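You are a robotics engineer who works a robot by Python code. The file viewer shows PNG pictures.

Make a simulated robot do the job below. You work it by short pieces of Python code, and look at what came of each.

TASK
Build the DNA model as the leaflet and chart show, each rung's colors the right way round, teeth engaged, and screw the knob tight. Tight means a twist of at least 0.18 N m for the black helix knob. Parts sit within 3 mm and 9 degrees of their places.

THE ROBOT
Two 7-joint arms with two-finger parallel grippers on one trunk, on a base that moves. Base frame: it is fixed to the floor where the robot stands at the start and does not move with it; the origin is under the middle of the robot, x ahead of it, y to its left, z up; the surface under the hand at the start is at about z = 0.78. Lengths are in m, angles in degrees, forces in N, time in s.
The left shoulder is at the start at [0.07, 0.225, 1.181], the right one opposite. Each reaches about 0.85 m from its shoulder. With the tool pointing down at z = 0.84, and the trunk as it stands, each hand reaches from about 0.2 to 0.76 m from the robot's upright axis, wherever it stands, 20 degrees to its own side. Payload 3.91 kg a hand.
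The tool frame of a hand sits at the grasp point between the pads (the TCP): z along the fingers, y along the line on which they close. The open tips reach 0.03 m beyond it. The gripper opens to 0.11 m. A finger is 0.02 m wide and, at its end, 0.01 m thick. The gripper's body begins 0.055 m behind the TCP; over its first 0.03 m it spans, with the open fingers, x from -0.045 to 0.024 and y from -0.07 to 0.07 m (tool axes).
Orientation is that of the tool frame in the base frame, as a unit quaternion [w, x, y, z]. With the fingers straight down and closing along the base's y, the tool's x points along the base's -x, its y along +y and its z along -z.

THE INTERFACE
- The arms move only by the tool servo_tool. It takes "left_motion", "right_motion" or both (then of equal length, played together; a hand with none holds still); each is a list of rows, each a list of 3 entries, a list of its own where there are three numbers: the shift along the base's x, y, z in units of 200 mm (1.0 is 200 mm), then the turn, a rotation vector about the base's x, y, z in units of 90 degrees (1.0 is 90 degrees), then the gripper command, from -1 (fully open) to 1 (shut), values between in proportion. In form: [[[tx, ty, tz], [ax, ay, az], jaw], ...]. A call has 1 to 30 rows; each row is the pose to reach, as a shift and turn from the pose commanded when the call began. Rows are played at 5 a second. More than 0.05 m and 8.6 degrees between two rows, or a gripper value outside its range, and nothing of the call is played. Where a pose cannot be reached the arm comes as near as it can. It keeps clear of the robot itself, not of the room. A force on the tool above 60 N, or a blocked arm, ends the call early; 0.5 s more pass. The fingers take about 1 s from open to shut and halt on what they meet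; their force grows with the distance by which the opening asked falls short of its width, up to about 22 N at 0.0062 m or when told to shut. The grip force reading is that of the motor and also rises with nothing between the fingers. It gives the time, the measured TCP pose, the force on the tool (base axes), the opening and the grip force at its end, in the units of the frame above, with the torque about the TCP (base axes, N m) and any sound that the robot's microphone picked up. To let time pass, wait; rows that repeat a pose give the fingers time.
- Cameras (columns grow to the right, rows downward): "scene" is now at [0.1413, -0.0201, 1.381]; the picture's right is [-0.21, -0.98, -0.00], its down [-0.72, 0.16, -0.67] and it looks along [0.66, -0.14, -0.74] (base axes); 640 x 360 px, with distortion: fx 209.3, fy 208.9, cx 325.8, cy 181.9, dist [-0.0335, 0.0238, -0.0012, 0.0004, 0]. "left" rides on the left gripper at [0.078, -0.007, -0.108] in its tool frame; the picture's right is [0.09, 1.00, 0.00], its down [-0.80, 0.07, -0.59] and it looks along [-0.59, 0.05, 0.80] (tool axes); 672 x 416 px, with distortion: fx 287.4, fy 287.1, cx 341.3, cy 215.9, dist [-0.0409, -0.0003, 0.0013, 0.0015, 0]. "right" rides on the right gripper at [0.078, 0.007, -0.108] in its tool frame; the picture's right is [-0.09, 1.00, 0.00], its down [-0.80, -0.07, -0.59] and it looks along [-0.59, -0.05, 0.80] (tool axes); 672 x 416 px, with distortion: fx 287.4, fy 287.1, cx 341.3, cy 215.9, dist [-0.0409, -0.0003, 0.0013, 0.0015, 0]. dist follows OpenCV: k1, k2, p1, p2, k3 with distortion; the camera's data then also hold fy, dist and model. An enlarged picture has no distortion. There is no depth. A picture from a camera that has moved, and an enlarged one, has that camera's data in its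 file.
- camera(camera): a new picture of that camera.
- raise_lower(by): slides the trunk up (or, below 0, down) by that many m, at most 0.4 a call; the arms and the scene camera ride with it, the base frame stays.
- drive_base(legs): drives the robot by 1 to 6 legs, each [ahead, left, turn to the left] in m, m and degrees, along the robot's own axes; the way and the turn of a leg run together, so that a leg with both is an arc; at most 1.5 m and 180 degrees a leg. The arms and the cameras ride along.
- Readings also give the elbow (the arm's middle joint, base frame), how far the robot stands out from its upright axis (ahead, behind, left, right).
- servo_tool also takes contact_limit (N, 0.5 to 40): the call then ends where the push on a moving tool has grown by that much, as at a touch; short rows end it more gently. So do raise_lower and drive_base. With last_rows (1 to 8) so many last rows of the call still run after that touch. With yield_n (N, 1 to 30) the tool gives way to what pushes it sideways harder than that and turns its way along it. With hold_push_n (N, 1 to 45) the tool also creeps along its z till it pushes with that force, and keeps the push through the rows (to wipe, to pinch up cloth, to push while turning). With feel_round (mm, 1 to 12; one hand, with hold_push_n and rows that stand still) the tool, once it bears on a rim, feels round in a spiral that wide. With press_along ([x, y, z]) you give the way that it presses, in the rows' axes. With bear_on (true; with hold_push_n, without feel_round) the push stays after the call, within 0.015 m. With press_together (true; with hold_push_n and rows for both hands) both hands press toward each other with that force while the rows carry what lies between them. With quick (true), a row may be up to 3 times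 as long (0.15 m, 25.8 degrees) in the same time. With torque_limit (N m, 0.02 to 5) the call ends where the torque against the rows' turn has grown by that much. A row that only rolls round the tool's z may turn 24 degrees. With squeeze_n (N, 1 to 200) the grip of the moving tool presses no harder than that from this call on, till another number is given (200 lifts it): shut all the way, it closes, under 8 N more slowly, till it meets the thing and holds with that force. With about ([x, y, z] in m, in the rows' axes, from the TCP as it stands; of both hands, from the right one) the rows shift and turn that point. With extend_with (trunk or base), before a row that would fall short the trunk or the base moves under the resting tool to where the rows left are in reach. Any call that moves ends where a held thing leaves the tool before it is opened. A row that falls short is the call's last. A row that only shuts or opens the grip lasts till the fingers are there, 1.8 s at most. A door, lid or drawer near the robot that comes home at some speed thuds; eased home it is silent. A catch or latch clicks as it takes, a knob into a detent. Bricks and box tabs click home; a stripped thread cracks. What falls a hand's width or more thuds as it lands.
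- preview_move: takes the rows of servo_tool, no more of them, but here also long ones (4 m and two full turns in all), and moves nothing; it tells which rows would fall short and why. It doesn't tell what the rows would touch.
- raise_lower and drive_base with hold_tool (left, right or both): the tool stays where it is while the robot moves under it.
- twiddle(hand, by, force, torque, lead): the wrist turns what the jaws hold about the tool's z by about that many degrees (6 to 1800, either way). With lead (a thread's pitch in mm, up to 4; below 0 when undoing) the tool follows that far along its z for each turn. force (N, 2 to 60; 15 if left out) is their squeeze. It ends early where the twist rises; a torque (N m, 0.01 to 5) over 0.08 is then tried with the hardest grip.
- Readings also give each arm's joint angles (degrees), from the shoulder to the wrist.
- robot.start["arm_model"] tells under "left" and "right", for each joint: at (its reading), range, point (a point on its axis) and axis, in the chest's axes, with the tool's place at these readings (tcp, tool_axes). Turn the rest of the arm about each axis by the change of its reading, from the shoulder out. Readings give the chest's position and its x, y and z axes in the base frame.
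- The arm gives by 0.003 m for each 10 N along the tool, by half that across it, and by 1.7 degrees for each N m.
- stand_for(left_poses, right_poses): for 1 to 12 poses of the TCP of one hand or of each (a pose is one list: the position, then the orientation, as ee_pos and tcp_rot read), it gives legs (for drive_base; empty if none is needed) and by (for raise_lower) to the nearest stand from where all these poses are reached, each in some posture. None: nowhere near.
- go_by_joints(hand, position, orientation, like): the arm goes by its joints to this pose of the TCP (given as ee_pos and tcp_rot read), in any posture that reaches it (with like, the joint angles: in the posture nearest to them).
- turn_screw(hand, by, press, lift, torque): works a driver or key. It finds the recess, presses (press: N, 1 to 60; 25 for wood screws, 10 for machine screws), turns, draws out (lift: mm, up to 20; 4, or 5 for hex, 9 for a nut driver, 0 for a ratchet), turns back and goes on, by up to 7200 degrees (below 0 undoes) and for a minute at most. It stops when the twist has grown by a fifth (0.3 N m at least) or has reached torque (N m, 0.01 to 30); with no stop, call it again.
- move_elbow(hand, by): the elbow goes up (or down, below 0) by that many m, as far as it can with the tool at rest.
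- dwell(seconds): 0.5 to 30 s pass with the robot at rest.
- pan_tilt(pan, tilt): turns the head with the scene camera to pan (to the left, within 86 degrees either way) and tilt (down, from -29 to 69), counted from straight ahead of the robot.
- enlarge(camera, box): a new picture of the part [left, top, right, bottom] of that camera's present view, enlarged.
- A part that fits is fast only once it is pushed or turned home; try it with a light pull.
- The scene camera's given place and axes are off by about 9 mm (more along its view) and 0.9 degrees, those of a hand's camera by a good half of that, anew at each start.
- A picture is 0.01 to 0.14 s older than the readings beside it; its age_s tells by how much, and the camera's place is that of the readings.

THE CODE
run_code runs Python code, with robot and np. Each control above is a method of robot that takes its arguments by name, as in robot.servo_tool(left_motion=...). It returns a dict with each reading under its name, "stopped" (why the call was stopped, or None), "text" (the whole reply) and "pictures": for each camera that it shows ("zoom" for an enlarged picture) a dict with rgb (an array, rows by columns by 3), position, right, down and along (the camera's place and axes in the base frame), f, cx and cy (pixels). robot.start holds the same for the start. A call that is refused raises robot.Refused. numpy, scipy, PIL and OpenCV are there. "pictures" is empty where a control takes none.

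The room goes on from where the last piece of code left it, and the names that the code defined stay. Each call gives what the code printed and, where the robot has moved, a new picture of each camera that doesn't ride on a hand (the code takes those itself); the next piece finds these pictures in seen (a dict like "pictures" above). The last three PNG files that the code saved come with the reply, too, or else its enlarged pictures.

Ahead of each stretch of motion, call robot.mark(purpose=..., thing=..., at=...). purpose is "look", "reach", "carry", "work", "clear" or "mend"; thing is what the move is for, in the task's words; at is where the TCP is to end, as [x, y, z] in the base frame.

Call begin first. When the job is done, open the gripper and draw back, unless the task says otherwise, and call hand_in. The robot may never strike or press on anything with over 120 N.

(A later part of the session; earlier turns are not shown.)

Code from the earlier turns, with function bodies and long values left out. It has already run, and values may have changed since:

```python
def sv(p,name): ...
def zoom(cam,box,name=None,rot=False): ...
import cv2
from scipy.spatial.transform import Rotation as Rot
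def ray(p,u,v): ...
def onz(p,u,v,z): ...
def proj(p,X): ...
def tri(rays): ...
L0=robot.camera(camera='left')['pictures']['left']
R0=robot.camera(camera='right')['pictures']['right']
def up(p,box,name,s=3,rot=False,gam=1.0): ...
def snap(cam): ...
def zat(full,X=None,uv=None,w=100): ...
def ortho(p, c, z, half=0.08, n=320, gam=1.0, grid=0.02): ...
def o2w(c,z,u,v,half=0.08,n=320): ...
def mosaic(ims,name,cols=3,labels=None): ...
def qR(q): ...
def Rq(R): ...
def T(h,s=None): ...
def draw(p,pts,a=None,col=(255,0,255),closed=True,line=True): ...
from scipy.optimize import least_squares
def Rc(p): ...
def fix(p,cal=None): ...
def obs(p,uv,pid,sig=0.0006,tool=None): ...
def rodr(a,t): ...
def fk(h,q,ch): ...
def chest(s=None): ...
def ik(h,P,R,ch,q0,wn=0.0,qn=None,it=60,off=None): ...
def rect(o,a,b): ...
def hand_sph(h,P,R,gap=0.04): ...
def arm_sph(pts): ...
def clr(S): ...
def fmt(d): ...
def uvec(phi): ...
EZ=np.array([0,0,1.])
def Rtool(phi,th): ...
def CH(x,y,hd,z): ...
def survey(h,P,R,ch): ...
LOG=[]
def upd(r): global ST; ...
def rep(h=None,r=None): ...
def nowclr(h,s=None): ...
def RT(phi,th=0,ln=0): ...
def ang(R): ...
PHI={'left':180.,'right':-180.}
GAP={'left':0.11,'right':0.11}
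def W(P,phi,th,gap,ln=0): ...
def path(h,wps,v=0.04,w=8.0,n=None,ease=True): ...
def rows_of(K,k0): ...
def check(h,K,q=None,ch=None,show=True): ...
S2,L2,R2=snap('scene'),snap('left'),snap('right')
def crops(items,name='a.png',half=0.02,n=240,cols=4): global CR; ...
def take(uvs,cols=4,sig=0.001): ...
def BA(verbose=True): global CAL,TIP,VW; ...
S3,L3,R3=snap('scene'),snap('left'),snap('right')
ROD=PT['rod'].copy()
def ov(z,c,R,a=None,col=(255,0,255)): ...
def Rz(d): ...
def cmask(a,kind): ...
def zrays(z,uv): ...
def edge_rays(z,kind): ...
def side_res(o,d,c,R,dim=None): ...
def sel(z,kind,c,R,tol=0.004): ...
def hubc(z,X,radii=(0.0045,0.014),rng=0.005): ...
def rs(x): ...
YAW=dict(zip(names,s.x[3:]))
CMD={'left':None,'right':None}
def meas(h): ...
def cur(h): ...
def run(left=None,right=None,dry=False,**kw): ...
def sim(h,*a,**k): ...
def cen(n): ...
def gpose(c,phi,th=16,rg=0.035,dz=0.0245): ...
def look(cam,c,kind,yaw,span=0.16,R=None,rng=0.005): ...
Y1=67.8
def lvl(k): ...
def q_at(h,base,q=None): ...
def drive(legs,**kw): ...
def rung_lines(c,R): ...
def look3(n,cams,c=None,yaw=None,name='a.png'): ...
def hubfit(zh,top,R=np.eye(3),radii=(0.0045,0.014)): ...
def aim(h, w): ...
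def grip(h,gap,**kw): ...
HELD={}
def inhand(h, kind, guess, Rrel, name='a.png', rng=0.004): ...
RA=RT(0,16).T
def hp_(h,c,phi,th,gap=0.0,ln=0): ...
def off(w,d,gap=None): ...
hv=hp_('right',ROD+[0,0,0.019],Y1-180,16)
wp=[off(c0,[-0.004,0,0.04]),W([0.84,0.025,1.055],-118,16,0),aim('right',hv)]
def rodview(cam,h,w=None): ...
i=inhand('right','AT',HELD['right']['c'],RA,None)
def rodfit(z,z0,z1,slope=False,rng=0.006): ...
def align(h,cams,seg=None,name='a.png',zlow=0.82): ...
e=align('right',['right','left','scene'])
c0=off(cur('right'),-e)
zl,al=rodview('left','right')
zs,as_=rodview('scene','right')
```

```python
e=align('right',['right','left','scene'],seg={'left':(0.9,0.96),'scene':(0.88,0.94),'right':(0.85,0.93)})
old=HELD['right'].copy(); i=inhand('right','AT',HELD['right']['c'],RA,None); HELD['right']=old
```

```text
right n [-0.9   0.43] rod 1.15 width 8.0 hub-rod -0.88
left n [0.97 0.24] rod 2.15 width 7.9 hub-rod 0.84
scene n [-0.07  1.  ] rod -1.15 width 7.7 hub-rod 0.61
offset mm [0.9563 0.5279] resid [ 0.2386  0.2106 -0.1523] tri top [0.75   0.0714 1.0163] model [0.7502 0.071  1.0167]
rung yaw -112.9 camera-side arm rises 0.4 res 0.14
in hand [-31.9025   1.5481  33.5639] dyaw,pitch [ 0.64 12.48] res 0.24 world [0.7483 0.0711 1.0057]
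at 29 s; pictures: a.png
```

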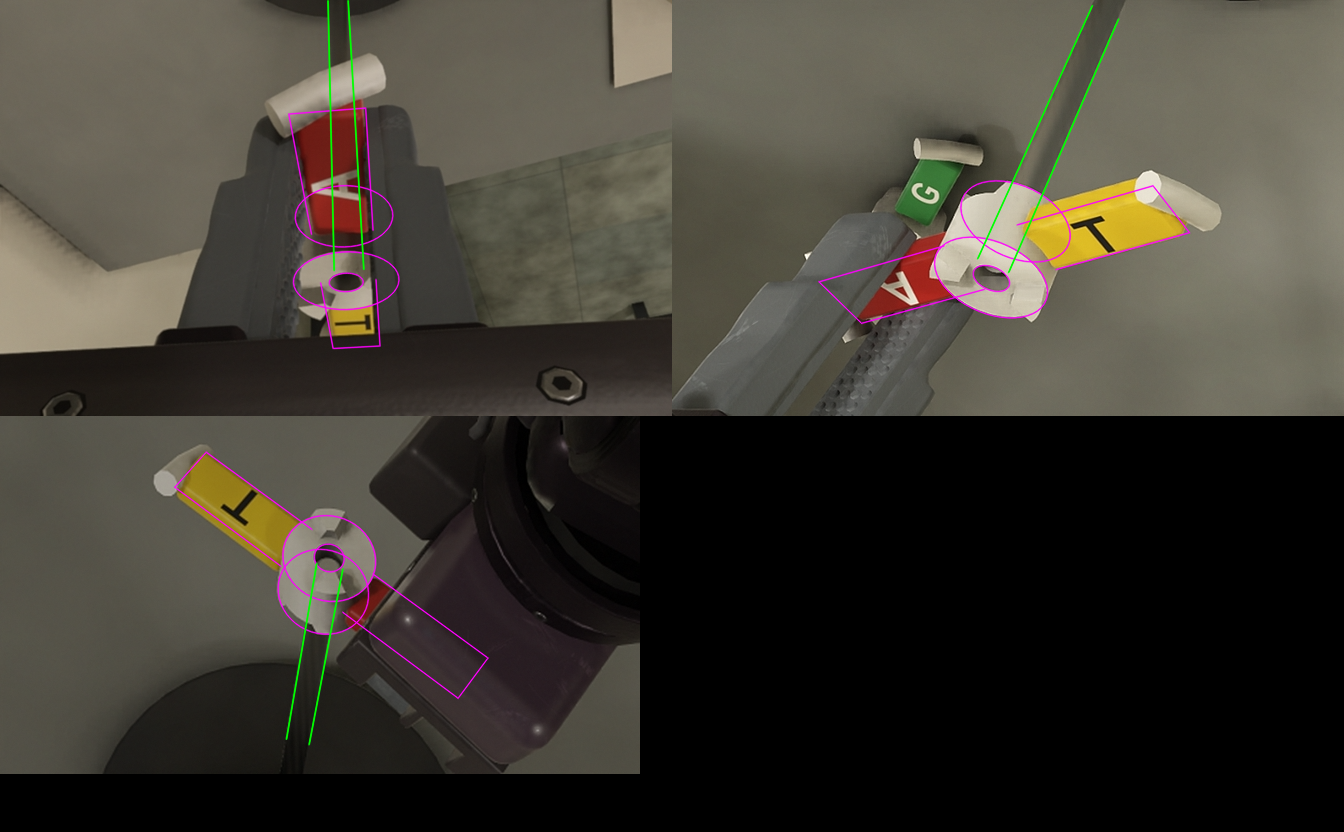

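```python
MT={}
for h,prs in (('left',[(L0,robot.start),(L2,LOG[0]),(L3,LOG[1])]),('right',[(R0,robot.start),(R2,LOG[0]),(R3,LOG[1])])):
    for F,s in prs:
        P,R=T(h,s); print(h,R.T@(F['position']-P)*1000,Rot.from_matrix(R.T@Rc(F)).as_rotvec(degrees=True))
    MT[h]=(np.median([T(h,s)[1].T@(F['position']-T(h,s)[0]) for F,s in prs],0),Rot.from_matrix([T(h,s)[1].T@Rc(F) for F,s in prs]).mean().as_matrix())
def tcp_from(F):
    F=F.get('raw',F); m,Rm=MT[F['cam']]; R=Rc(F)@Rm.T; return np.array(F['position'])-R@m,R
c0=off(cur('right'),-0.85*e); c0[3]+=0.4
zs_=hp_('right',lvl(1),Y1-180,16)[2]
w1=off(c0,[0,0,-0.006]); w2=c0.copy(); w2[2]=zs_-0.002
r=run(right=[w1,w2],v=0.0068,ease=False,contact_limit=6)
print(zs_)
zl,al=rodview('left','right'); zs,as_=rodview('scene','right'); zr,ar=rodview('right','right'); mosaic([zl['rgb'],zs['rgb'],zr['rgb']],'a.png',2)
```

```text
left [  78.4849   -7.5378 -109.6151] [-29.3393 -26.992   81.6189]
left [  78.7664   -7.7471 -108.3942] [-29.4967 -26.9115  81.7198]
left [  77.3982   -8.7015 -109.8373] [-29.4237 -26.885   81.7796]
right [  77.7182    6.4    -109.0448] [-27.6719 -30.1801  91.5191]
right [  76.1264    8.6738 -109.1785] [-27.5777 -29.9459  91.4589]
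right [  75.9232    6.5571 -108.2843] [-27.6202 -30.069   91.4977]
t 29.8 stopped stopped in row 2 (right hand): the force on the tool changed by as much as was asked; the commanded pose now lies on the row's line, as far along as the tool got base [0.3151, -0.0013, 29.9] chest [0.3239, 0.003, 1.4211] {"right joints allow a turn about the tool's z of": [70.0, -290.0], 'stopped in row 2 (right hand)': "the force on the tool changed by as much as was asked; the commanded pose now lies on the row's line, as far along as the tool got"}
  right [0.7344, 0.0344, 1.028] [-111.96   16.04   -0.13] F [0.6, 0.4, -0.2] T [0.0, 0.01, 0.01] gap 0.0141 22.3 q [76.8, 61.5, -106.0, 124.6, -53.4, -26.0, 105.4] elb [0.7487, -0.3071, 1.3789] | rod:33
  meas-cmd right [  0.51   1.25 182.47  -0.08   0.17   0.01]
0.8475324312586626
at 30 s; pictures: scene, a.png
```

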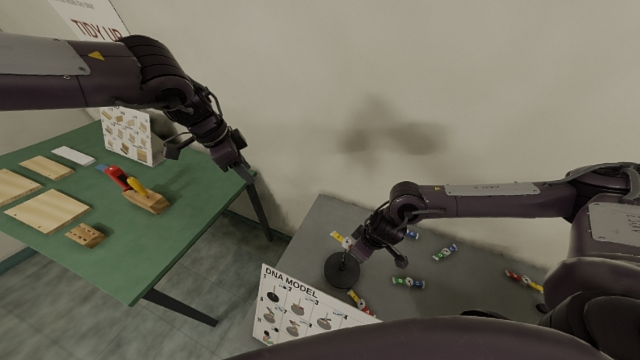

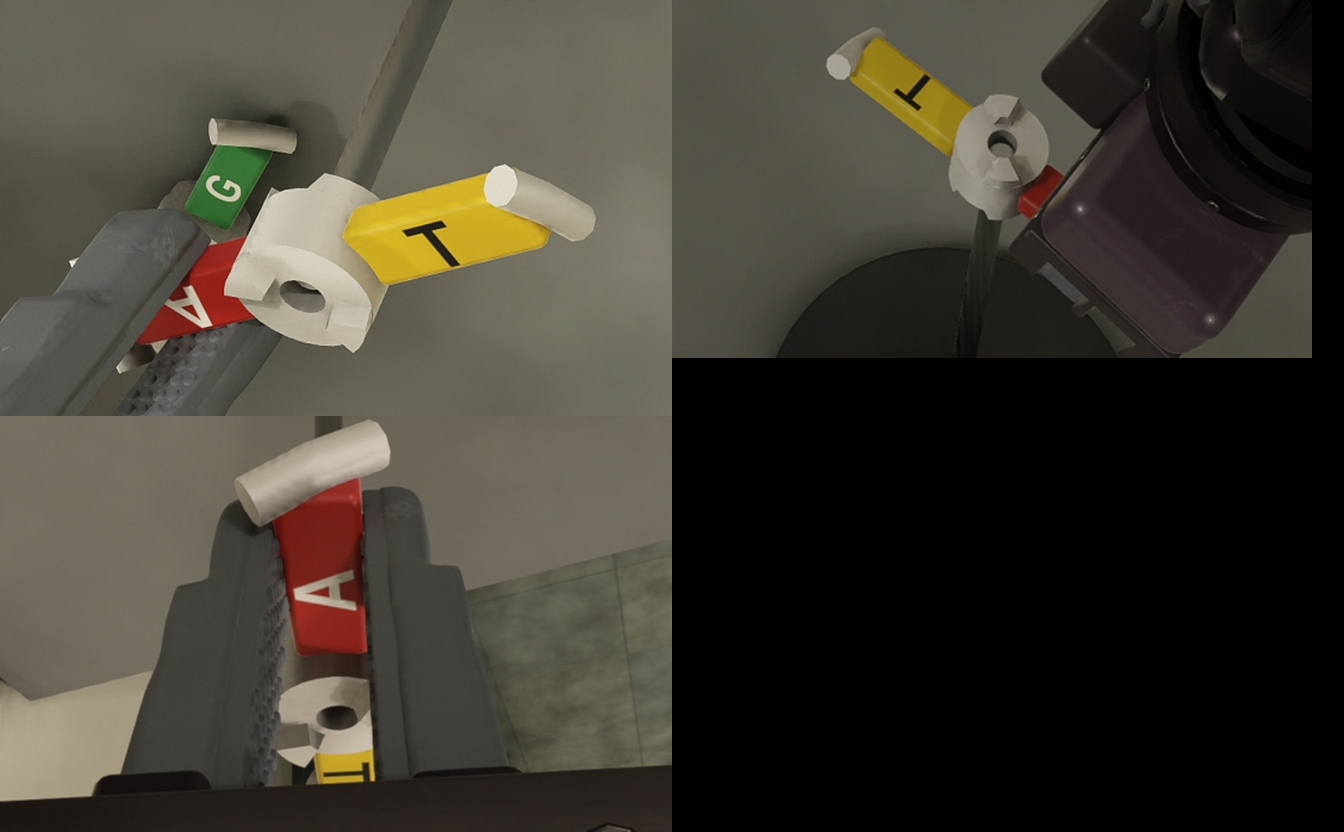

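```python
e=align('right',['right','left','scene'],seg={'left':(0.92,0.975),'scene':(0.89,0.95),'right':(0.85,0.93)})
P,R=T('right'); c=P+R@HELD['right']['c']; ims=[]
for cam,w in (('left',62),('scene',40),('right',110)):
    F=snap(cam); z=fix(zat(F,uv=proj(fix(F),c+[0,0,0.004])[0],w=w)); ims.append(z['rgb'])
mosaic(ims,'b.png',2)
M=[]
for i in range(4):
    F=snap('right'); M.append(F['position'])
print(np.array(M))
```

```text
right n [-0.91  0.42] rod -0.85 width 8.1 hub-rod -0.53
left n [0.97 0.24] rod 0.95 width 7.9 hub-rod 0.3
scene n [-0.07  1.  ] rod -0.8 width 8.2 hub-rod 0.28
offset mm [0.4483 0.1891] resid [ 0.2027  0.1805 -0.128 ] tri top [0.7495 0.0707 1.018 ] model [0.7497 0.072  1.0155]
rung yaw -112.7 camera-side arm rises -1.35 res 0.12
[[ 0.6883 -0.0609  1.113 ]
 [ 0.6883 -0.0609  1.113 ]
 [ 0.6883 -0.0609  1.113 ]
 [ 0.6883 -0.0609  1.113 ]]
at 30 s; pictures: a.png, b.png
```

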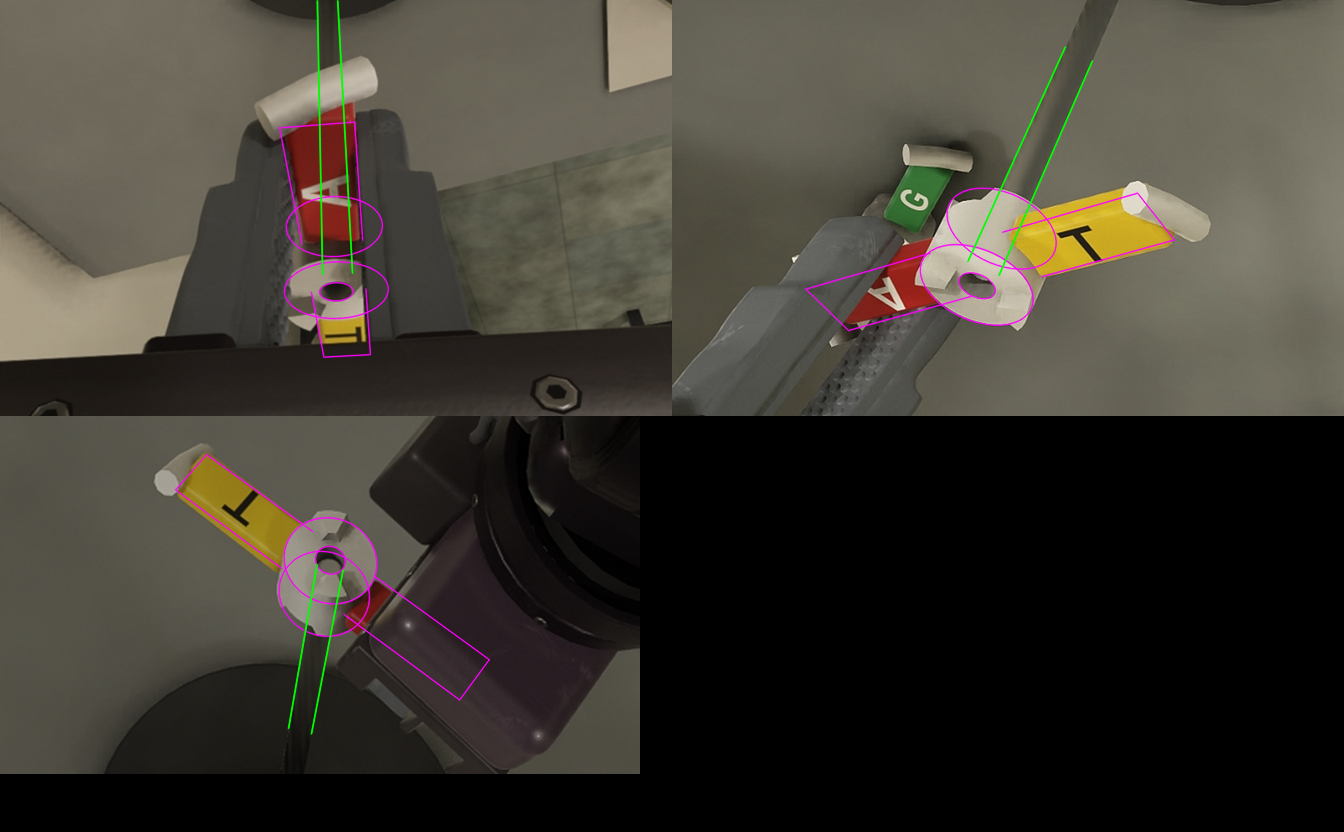

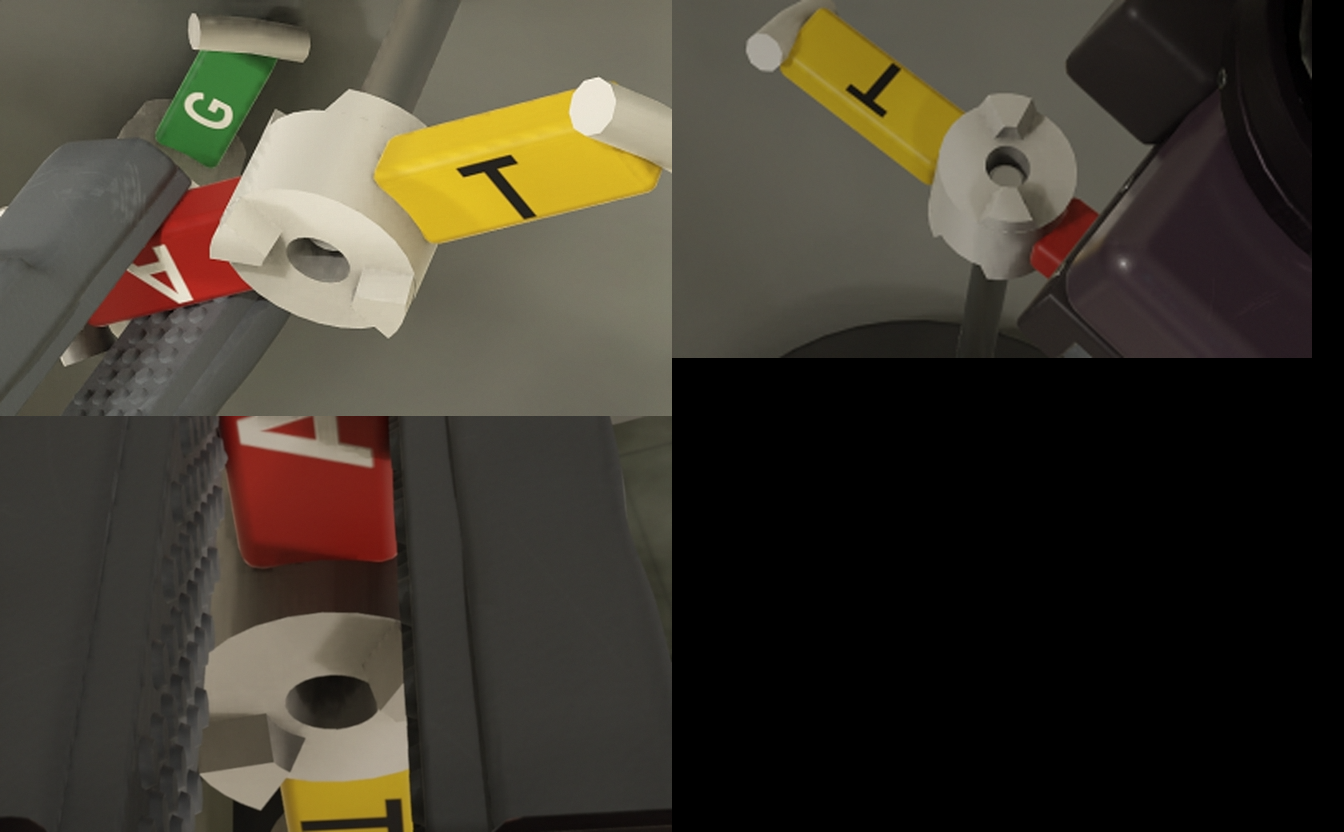

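```python
def sideview(cam,zc,c=None,hw=0.02,hh=0.03,k=12000):
    F=snap(cam); C=np.array([*(ROD if c is None else c)[:2],zc]); dist=np.linalg.norm(C-F['position'])
    z=fix(zat(F,uv=proj(fix(F),C)[0],w=int(np.clip(F['f']*0.085/dist,50,400)))); o=np.array(z['position']); n=np.cross(EZ,C-o); n/=np.linalg.norm(n)
    ss=(np.arange(int(2*hw*k))+.5)/k-hw; zs=hh-(np.arange(int(2*hh*k))+.5)/k
    uv=proj(z,(C+zs[:,None,None]*EZ+ss[None,:,None]*n).reshape(-1,3)).reshape(len(zs),-1,2).astype(np.float32)
    return cv2.remap(z['rgb'],uv[...,0],uv[...,1],cv2.INTER_CUBIC),ss,zs,n
a,ss,zs,n=sideview('left',1.003); b=sideview('scene',0.99,hh=0.03)[0]
g=np.linalg.norm(np.gradient(cv2.GaussianBlur(a.astype(np.float32),(0,0),2),axis=1),axis=2)
for zz in np.arange(1.018,0.995,-0.002):
    row=g[np.argmin(abs(zs-zz))]; l=ss[np.argmax(row*(abs(ss+0.0128)<0.0015))]; r_=ss[np.argmax(row*(abs(ss-0.0152)<0.0015))]; print(round(zz,3),round(l*1e3,2),round(r_*1e3,2),round((l+r_)*500,2))
for zz in (0.98,0.976):
    row=g[np.argmin(abs(zs-zz))]; l=ss[np.argmax(row*(abs(ss+0.003)<0.0015))]; r_=ss[np.argmax(row*(abs(ss-0.005)<0.0015))]; print(zz,round(l*1e3,2),round(r_*1e3,2),round((l+r_)*500,2))
mosaic([a,b],'a.png',2)
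```

```text
1.018 -13.63 -19.96 -16.79
1.016 -13.63 -19.96 -16.79
1.014 -13.63 -19.96 -16.79
1.012 -13.63 -19.96 -16.79
1.01 -13.63 -19.96 -16.79
1.008 -13.63 -19.96 -16.79
1.006 -13.63 -19.96 -16.79
1.004 -13.63 -19.96 -16.79
1.002 -13.63 -19.96 -16.79
1.0 -13.63 -19.96 -16.79
0.998 -13.63 -19.96 -16.79
0.996 -13.63 -19.96 -16.79
0.98 -3.04 5.38 1.17
0.976 -3.04 5.38 1.17
at 30 s; pictures: a.png
```

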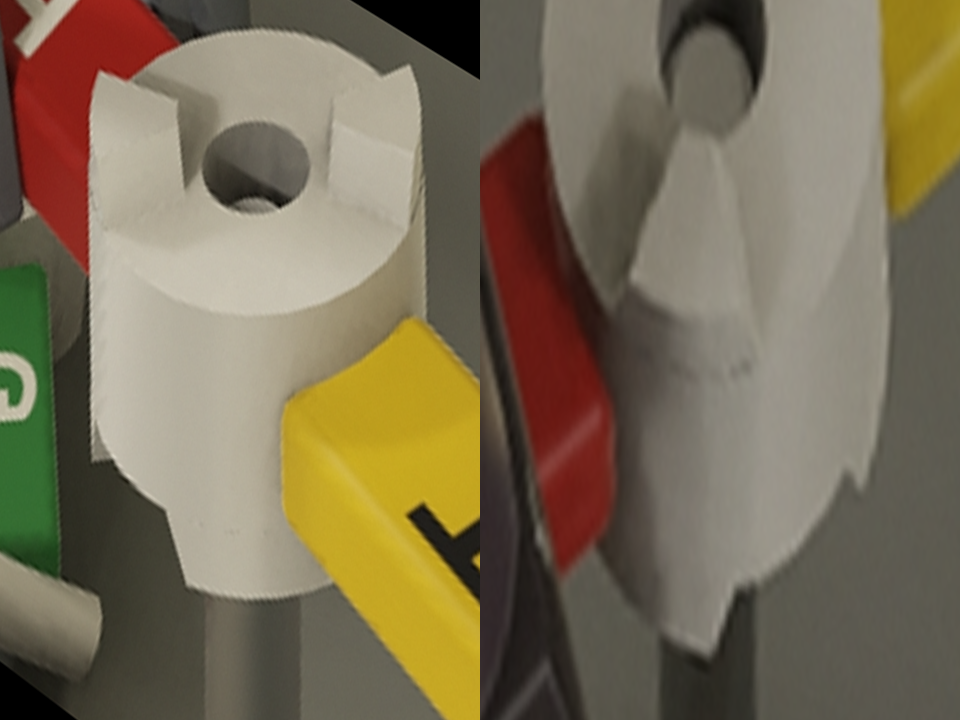

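```python
def adj(h,d=(0,0,0),dphi=0,dth=0,dln=0,zp=0.011,w0=None):
    w=cur(h) if w0 is None else np.array(w0); p=HELD[h]['c']+zp*HELD[h]['R'][:,2]; X=w[:3]+RT(*w[3:6])@p
    w[3:6]+=[dphi,dth,dln]; w[:3]=X+d-RT(*w[3:6])@p; return w
r=run(right=[adj('right',[-0.0003,-0.00035,0.0005],dth=-1.5)],hold=1)
e=align('right',['right','left','scene'],seg={'left':(0.92,0.975),'scene':(0.89,0.95),'right':(0.85,0.93)})
mosaic([sideview('left',1.003)[0],sideview('scene',0.99)[0]],'a.png',2)
```

```text
t 30.5 stopped None base [0.3151, -0.0013, 29.9] chest [0.3239, 0.0026, 1.4212] {"right joints allow a turn about the tool's z of": [70.0, -290.0]}
  right [0.7332, 0.0346, 1.0297] [-111.76   14.7    -0.18] F [0.8, 1.1, 0.6] T [-0.01, 0.01, 0.0] gap 0.0141 22.1 q [77.4, 60.4, -105.6, 124.2, -55.8, -25.0, 106.8] elb [0.7512, -0.2983, 1.3797] | rod:33
  meas-cmd right [-1.03  0.23  0.14  0.2   0.16 -0.05]
right n [-0.91  0.42] rod -0.25 width 8.0 hub-rod 0.18
left n [0.97 0.24] rod 0.15 width 7.9 hub-rod -0.55
scene n [-0.07  1.  ] rod -0.7 width 8.2 hub-rod 0.12
offset mm [-0.4006 -0.0215] resid [ 0.1783  0.1582 -0.113 ] tri top [0.7481 0.0706 1.0198] model [0.7483 0.0719 1.0162]
rung yaw -112.47 camera-side arm rises -0.04 res 0.11
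at 31 s; pictures: scene, a.png
```

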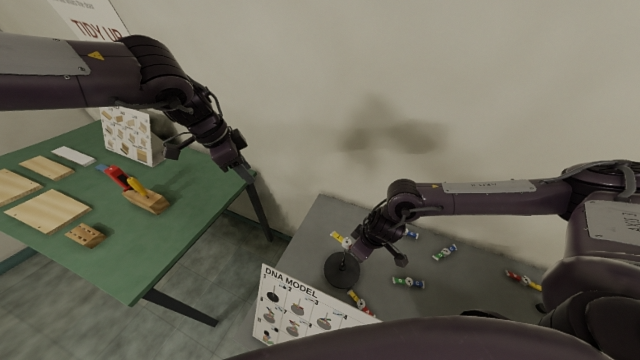

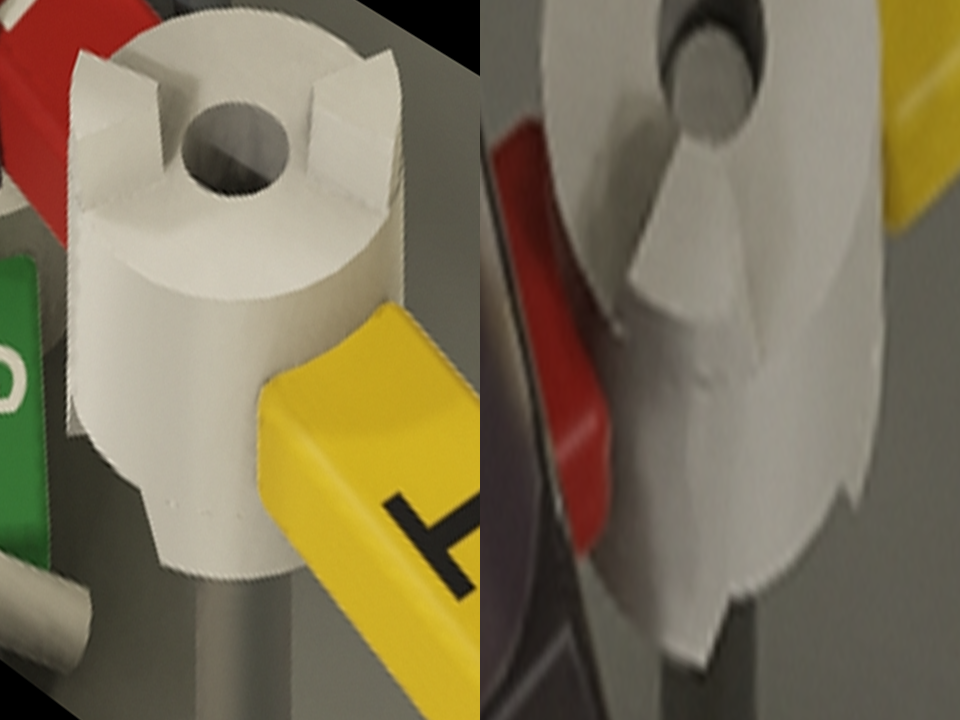

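```python
HELD['right']['R']=RT(0,14.6).T; HELD['right']['c']=np.array([-0.0328,-0.0002,0.0325])
c0=off(cur('right'),[0.0002,-0.0002,0])
r=run(right=[off(c0,[0,0,-0.001]),off(c0,[0,0,-0.012])],v=0.0025,ease=False,contact_limit=3)
e=align('right',['right','left','scene'],seg={'left':(0.91,0.965),'scene':(0.88,0.94),'right':(0.85,0.92)})
mosaic([sideview('left',1.0)[0],sideview('scene',0.985)[0]],'a.png',2)
```

```text
t 31.6 stopped stopped in row 3 (right hand): the force on the tool changed by as much as was asked; the commanded pose now lies on the row's line, as far along as the tool got base [0.3151, -0.0013, 29.9] chest [0.3226, 0.0007, 1.4198] {"right joints allow a turn about the tool's z of": [70.0, -290.0], 'stopped in row 3 (right hand)': "the force on the tool changed by as much as was asked; the commanded pose now lies on the row's line, as far along as the tool got"}
  right [0.7341, 0.0335, 1.029] [-111.65   14.66   -0.32] F [0.2, -0.5, -0.3] T [-0.02, 0.03, -0.03] gap 0.0141 22.2 q [77.1, 60.4, -105.6, 123.9, -55.4, -24.9, 106.3] elb [0.7521, -0.3019, 1.3789] | rod:34
  meas-cmd right [-0.33 -0.67 11.44  0.31  0.12 -0.19]
right n [-0.91  0.41] rod -1.2 width 8.0 hub-rod 0.36
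left n [0.97 0.24] rod -0.05 width 7.9 hub-rod -0.62
scene n [-0.07  1.  ] rod -1.25 width 7.6 hub-rod 0.13
offset mm [-0.5287  0.0089] resid [ 0.1251  0.1114 -0.0786] tri top [0.7482 0.0696 1.0175] model [0.749  0.0706 1.0169]
rung yaw -112.62 camera-side arm rises 0.24 res 0.12
at 32 s; pictures: scene, a.png
```

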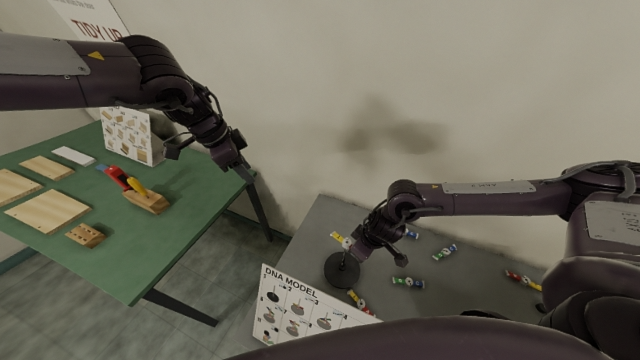

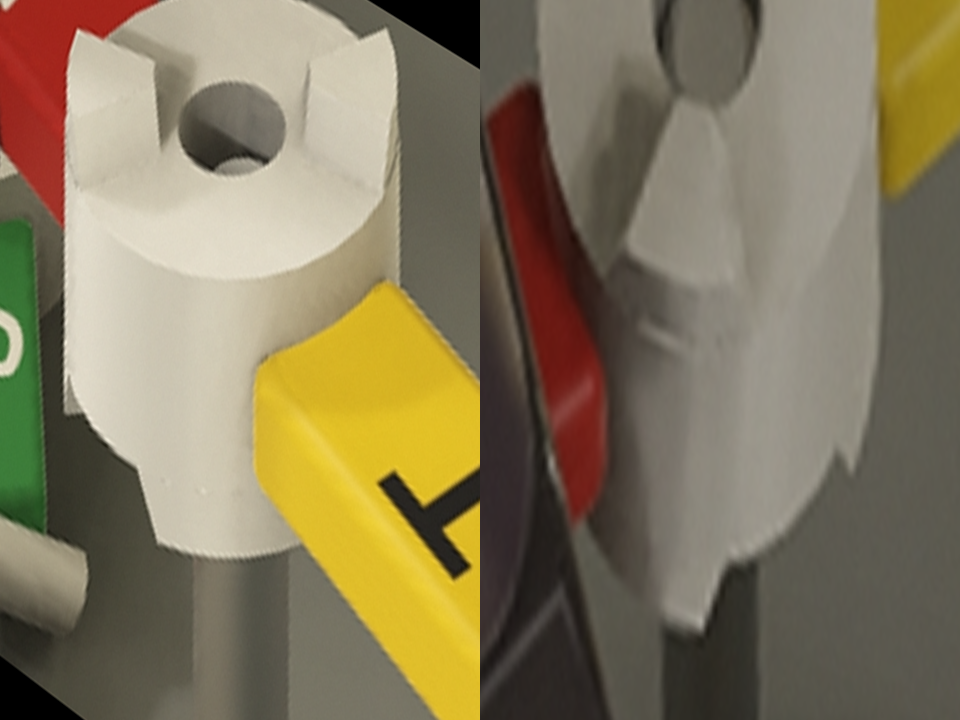

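```python
r=run(right=[off(cur('right'),[0.0006,-0.0001,0.0])],hold=1)
e=align('right',['right','left','scene'],seg={'left':(0.92,0.975),'scene':(0.88,0.94),'right':(0.85,0.92)})
mosaic([sideview('left',1.0)[0],sideview('scene',0.985)[0]],'a.png',2)
```

```text
t 32.2 stopped None base [0.3151, -0.0013, 29.9] chest [0.3226, 0.0007, 1.4199] {"right joints allow a turn about the tool's z of": [70.0, -290.0]}
  right [0.7343, 0.0335, 1.029] [-111.65   14.66   -0.32] F [-0.3, -0.1, -0.5] T [-0.01, 0.04, -0.03] gap 0.0141 21.7 q [77.1, 60.4, -105.6, 123.9, -55.4, -24.9, 106.3] elb [0.7518, -0.3, 1.3798] | rod:34
  meas-cmd right [-0.4  0.1  0.   0.   0.   0. ]
right n [-0.91  0.41] rod -1.2 width 8.0 hub-rod 0.17
left n [0.97 0.24] rod 0.1 width 7.9 hub-rod -0.45
scene n [-0.07  1.  ] rod -1.2 width 7.6 hub-rod 0.04
offset mm [-0.3409 -0.0576] resid [ 0.1158  0.1031 -0.0727] tri top [0.7486 0.0697 1.0175] model [0.7492 0.0706 1.0169]
rung yaw -111.46 camera-side arm rises -1.54 res 0.16
at 32 s; pictures: scene, a.png
```

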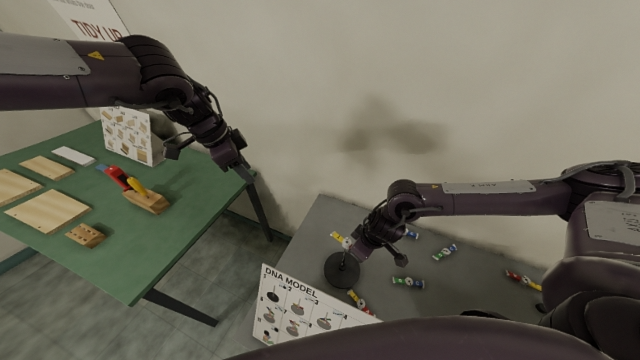

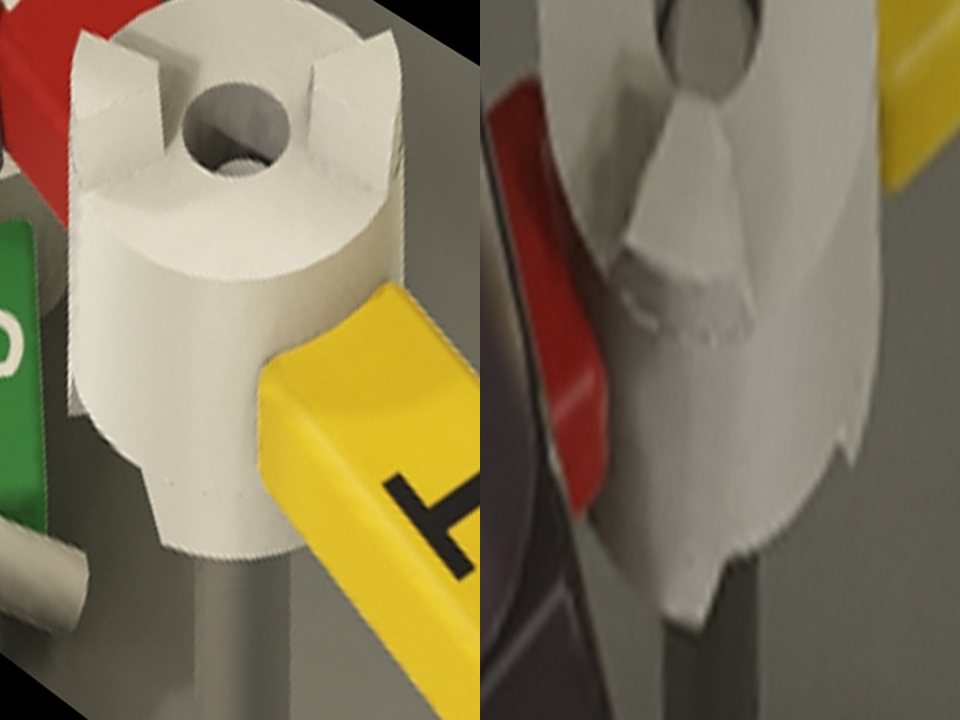

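```python
def rows(h,K,**kw):
    k0=cur(h); r=upd(robot.servo_tool(**{h+'_motion':rows_of(K,k0)},**kw)); PHI[h]=K[-1][3]; GAP[h]=K[-1][6]
    CMD[h]=None if r['stopped'] else np.array(K[-1]); rep(h); return r
c0=off(cur('right'),[0.0005,0,0])
r=rows('right',[c0,c0]+[off(c0,[0,0,-d]) for d in (0.001,0.002,0.004,0.007,0.011)],contact_limit=3)
e=align('right',['right','left','scene'],seg={'left':(0.91,0.965),'scene':(0.88,0.93),'right':(0.85,0.92)})
mosaic([sideview('left',1.0)[0],sideview('scene',0.985)[0]],'a.png',2)
```

```text
t 34.0 stopped None base [0.3151, -0.0013, 29.9] chest [0.3225, 0.0008, 1.4199] {"right joints allow a turn about the tool's z of": [70.0, -290.0]}
  right [0.7349, 0.0329, 1.0176] [-111.6    14.86   -0.19] F [-1.1, 0.3, 0.5] T [0.0, 0.0, -0.03] gap 0.0141 21.6 q [75.6, 60.0, -106.2, 122.5, -53.4, -25.8, 104.5] elb [0.751, -0.3004, 1.3741] | rod:30
right n [-0.91  0.41] rod -0.95 width 8.1 hub-rod -0.84
left n [0.97 0.24] rod 0.1 width 7.9 hub-rod 0.24
scene n [-0.07  1.  ] rod -1.1 width 7.7 hub-rod -0.37
offset mm [ 0.5241 -0.4397] resid [ 0.1783  0.1594 -0.1114] tri top [0.7493 0.0693 1.0059] model [0.7498 0.07   1.0056]
rung yaw -112.51 camera-side arm rises 0.12 res 0.11
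at 34 s; pictures: scene, a.png
```

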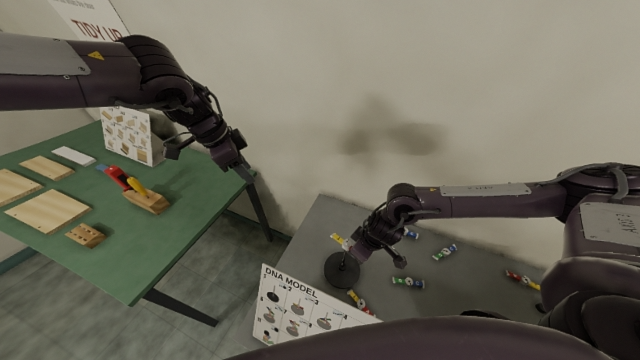

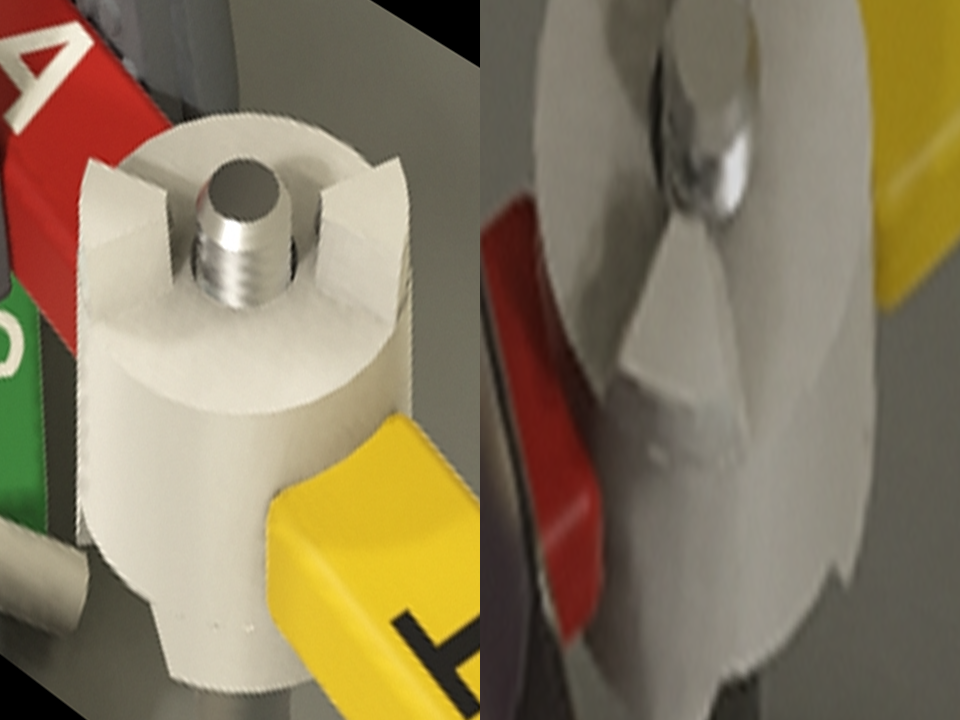

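```python
c0=off(cur('right'),[-0.0003,0.0004,0])
zs_=lvl(1)[2]-(RT(*c0[3:6])@HELD['right']['c'])[2]
w1=off(c0,[0,0,-0.006]); w2=c0.copy(); w2[2]=zs_-0.001
r=run(right=[w1,w2],v=0.006,ease=False,contact_limit=5)
print(zs_)
def views(h,name='a.png',cams=('left','scene','right')): mosaic([rodview(c,h)[0]['rgb'] for c in cams],name,2)
views('right')
```

```text
t 41.4 stopped None base [0.3151, -0.0013, 29.9] chest [0.3226, 0.0009, 1.4197] {"right joints allow a turn about the tool's z of": [210.0, -280.0]}
  right [0.7351, 0.033, 0.8459] [-111.68   14.63   -0.07] F [-0.1, -1.0, 0.4] T [0.0, -0.02, -0.02] gap 0.0141 22.4 q [57.9, 46.0, -115.0, 95.3, -25.7, -25.9, 87.1] elb [0.7477, -0.2488, 1.2958] | rod:12
  meas-cmd right [ 0.2  -0.8  -0.24 -0.03 -0.03  0.25]
0.8471425052619375
at 41 s; pictures: scene, a.png
```

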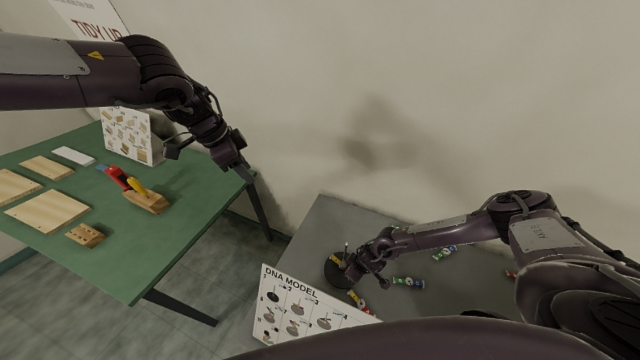

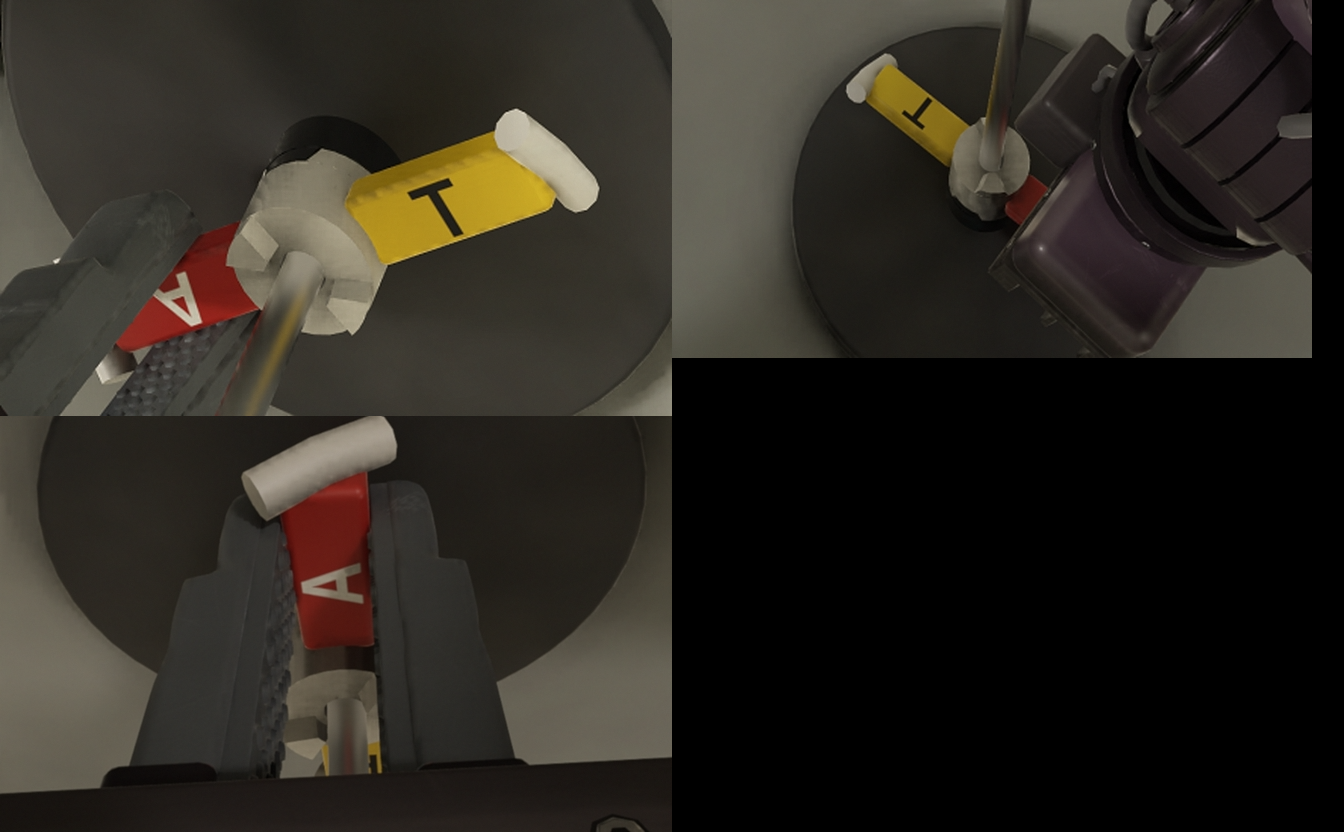

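```python
c0=cur('right')
r=rows('right',[off(c0,[0,0,-d]) for d in (0.001,0.002,0.003,0.004,0.005)],contact_limit=3)
P,R=T('right'); print('hub centre',P+R@HELD['right']['c'])
gm=lambda a,g=0.55:(255*(a/255.)**g).astype(np.uint8)
mosaic([gm(sideview('left',0.812)[0]),gm(sideview('scene',0.79)[0])],'a.png',2)
```

```text
t 42.3 stopped stopped in row 2 (right hand): the force on the tool changed by as much as was asked; the commanded pose now lies on the row's line, as far along as the tool got base [0.3151, -0.0013, 29.9] chest [0.3226, 0.0009, 1.4197] {"right joints allow a turn about the tool's z of": [210.0, -280.0], 'stopped in row 2 (right hand)': "the force on the tool changed by as much as was asked; the commanded pose now lies on the row's line, as far along as the tool got"}
  right [0.735, 0.0329, 0.846] [-111.68   14.63   -0.07] F [-0.5, -0.4, -1.0] T [-0.01, -0.03, 0.0] gap 0.0141 21.9 q [57.9, 46.0, -114.9, 95.3, -25.8, -25.9, 87.1] elb [0.7477, -0.2488, 1.2958] | rod:12
hub centre [0.7499 0.07   0.8228]
at 42 s; pictures: scene, a.png
```

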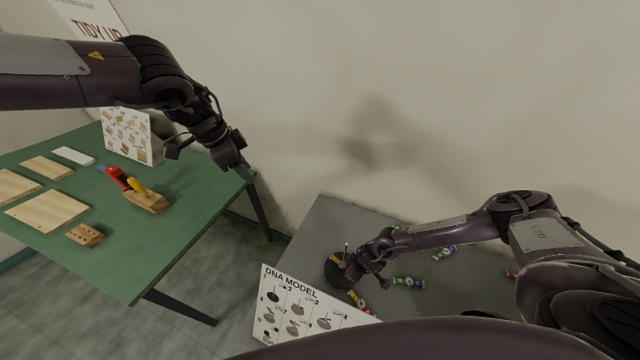

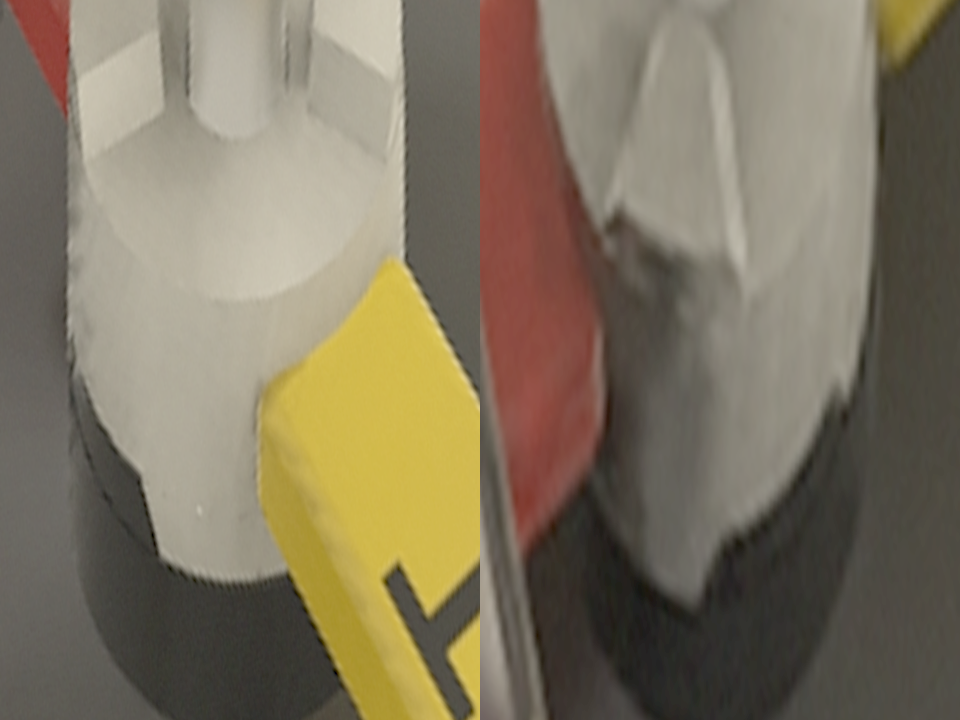

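```python
def lvl(k): return np.array([*ROD[:2],0.8118+0.022*(k-0.5)])
c0=cur('right'); up1=off(c0,-0.035*RT(*c0[3:6])[:,2],0.036)
robot.mark(purpose='clear',thing='rung 1',at=up1[:3].tolist())
grip('right',0.036)
ph=YAW['GC_mid']-180; g=gpose(cen('GC_mid'),ph,rg=0.0335)[0]
wp=[up1,W([0.76,-0.12,0.89],-93,16,0.036),W(g+[0,0,0.035],ph,16,0.036)]
run(right=wp,dry=True)
robot.mark(purpose='reach',thing='rung 2 (C-G), by its blue arm',at=g.tolist())
run(right=wp,v=0.03,hold=1)
o=look3('GC_mid',['right','left'])
mosaic([o['right']['im'],o['right']['imh'],look('scene',lvl(1),'AT',Y1)['im'],look('left',lvl(1),'AT',Y1)['im']],'a.png',2)
```

```text
t 43.0 stopped None base [0.3151, -0.0013, 29.9] chest [0.3225, 0.0008, 1.4197] {'left_mean force': [-0.16, 0.3, 0.19], 'right_mean force': [-0.13, -0.04, -0.24], "right joints allow a turn about the tool's z of": [210.0, -280.0]}
  right [0.7337, 0.0342, 0.8473] [-111.68   14.63   -0.07] F [-0.4, 0.2, -0.8] T [-0.05, 0.01, -0.02] gap 0.0361 0.0 q [57.9, 45.9, -114.8, 95.3, -26.0, -25.9, 87.3] elb [0.7481, -0.2428, 1.2938] | rod:11
right 9 rows; ikerr 0.0 rod:15 qend [  62.   74. -128.   88.  -16.    8.   34.] elb [ 0.6995 -0.3697  1.3637]
every row is in reach
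t 46.0 stopped None base [0.3151, -0.0013, 29.9] chest [0.3233, 0.0011, 1.4199] {"right joints allow a turn about the tool's z of": [140.0, -210.0]}
  right [0.7809, -0.2204, 0.8453] [-81.59  15.96   0.2 ] F [0.8, -1.2, 0.1] T [-0.01, 0.0, -0.03] gap 0.0361 0.1 q [58.1, 75.1, -123.6, 88.2, -16.3, 7.1, 33.1] elb [0.6936, -0.3748, 1.3617] | 
  meas-cmd right [ 0.96  1.09 -2.09 -0.46 -0.04  0.2 ]
right centre [ 0.7757 -0.1809  0.7888] yaw 99.0 armdz -4.64 res 0.69 193
left centre [ 0.7737 -0.1829  0.7888] yaw 99.78 armdz -0.13 res 1.08 165
tri top (array([ 0.7746, -0.182 ,  0.8006]), [0.0011228502494879272, 0.001122850249487936])
scene centre [0.7472 0.0707 0.8228] yaw 68.25 armdz 0.36 res 0.18 160
left centre [0.7487 0.0701 0.8228] yaw 68.12 armdz -0.31 res 0.12 231
at 46 s; pictures: scene, a.png
```

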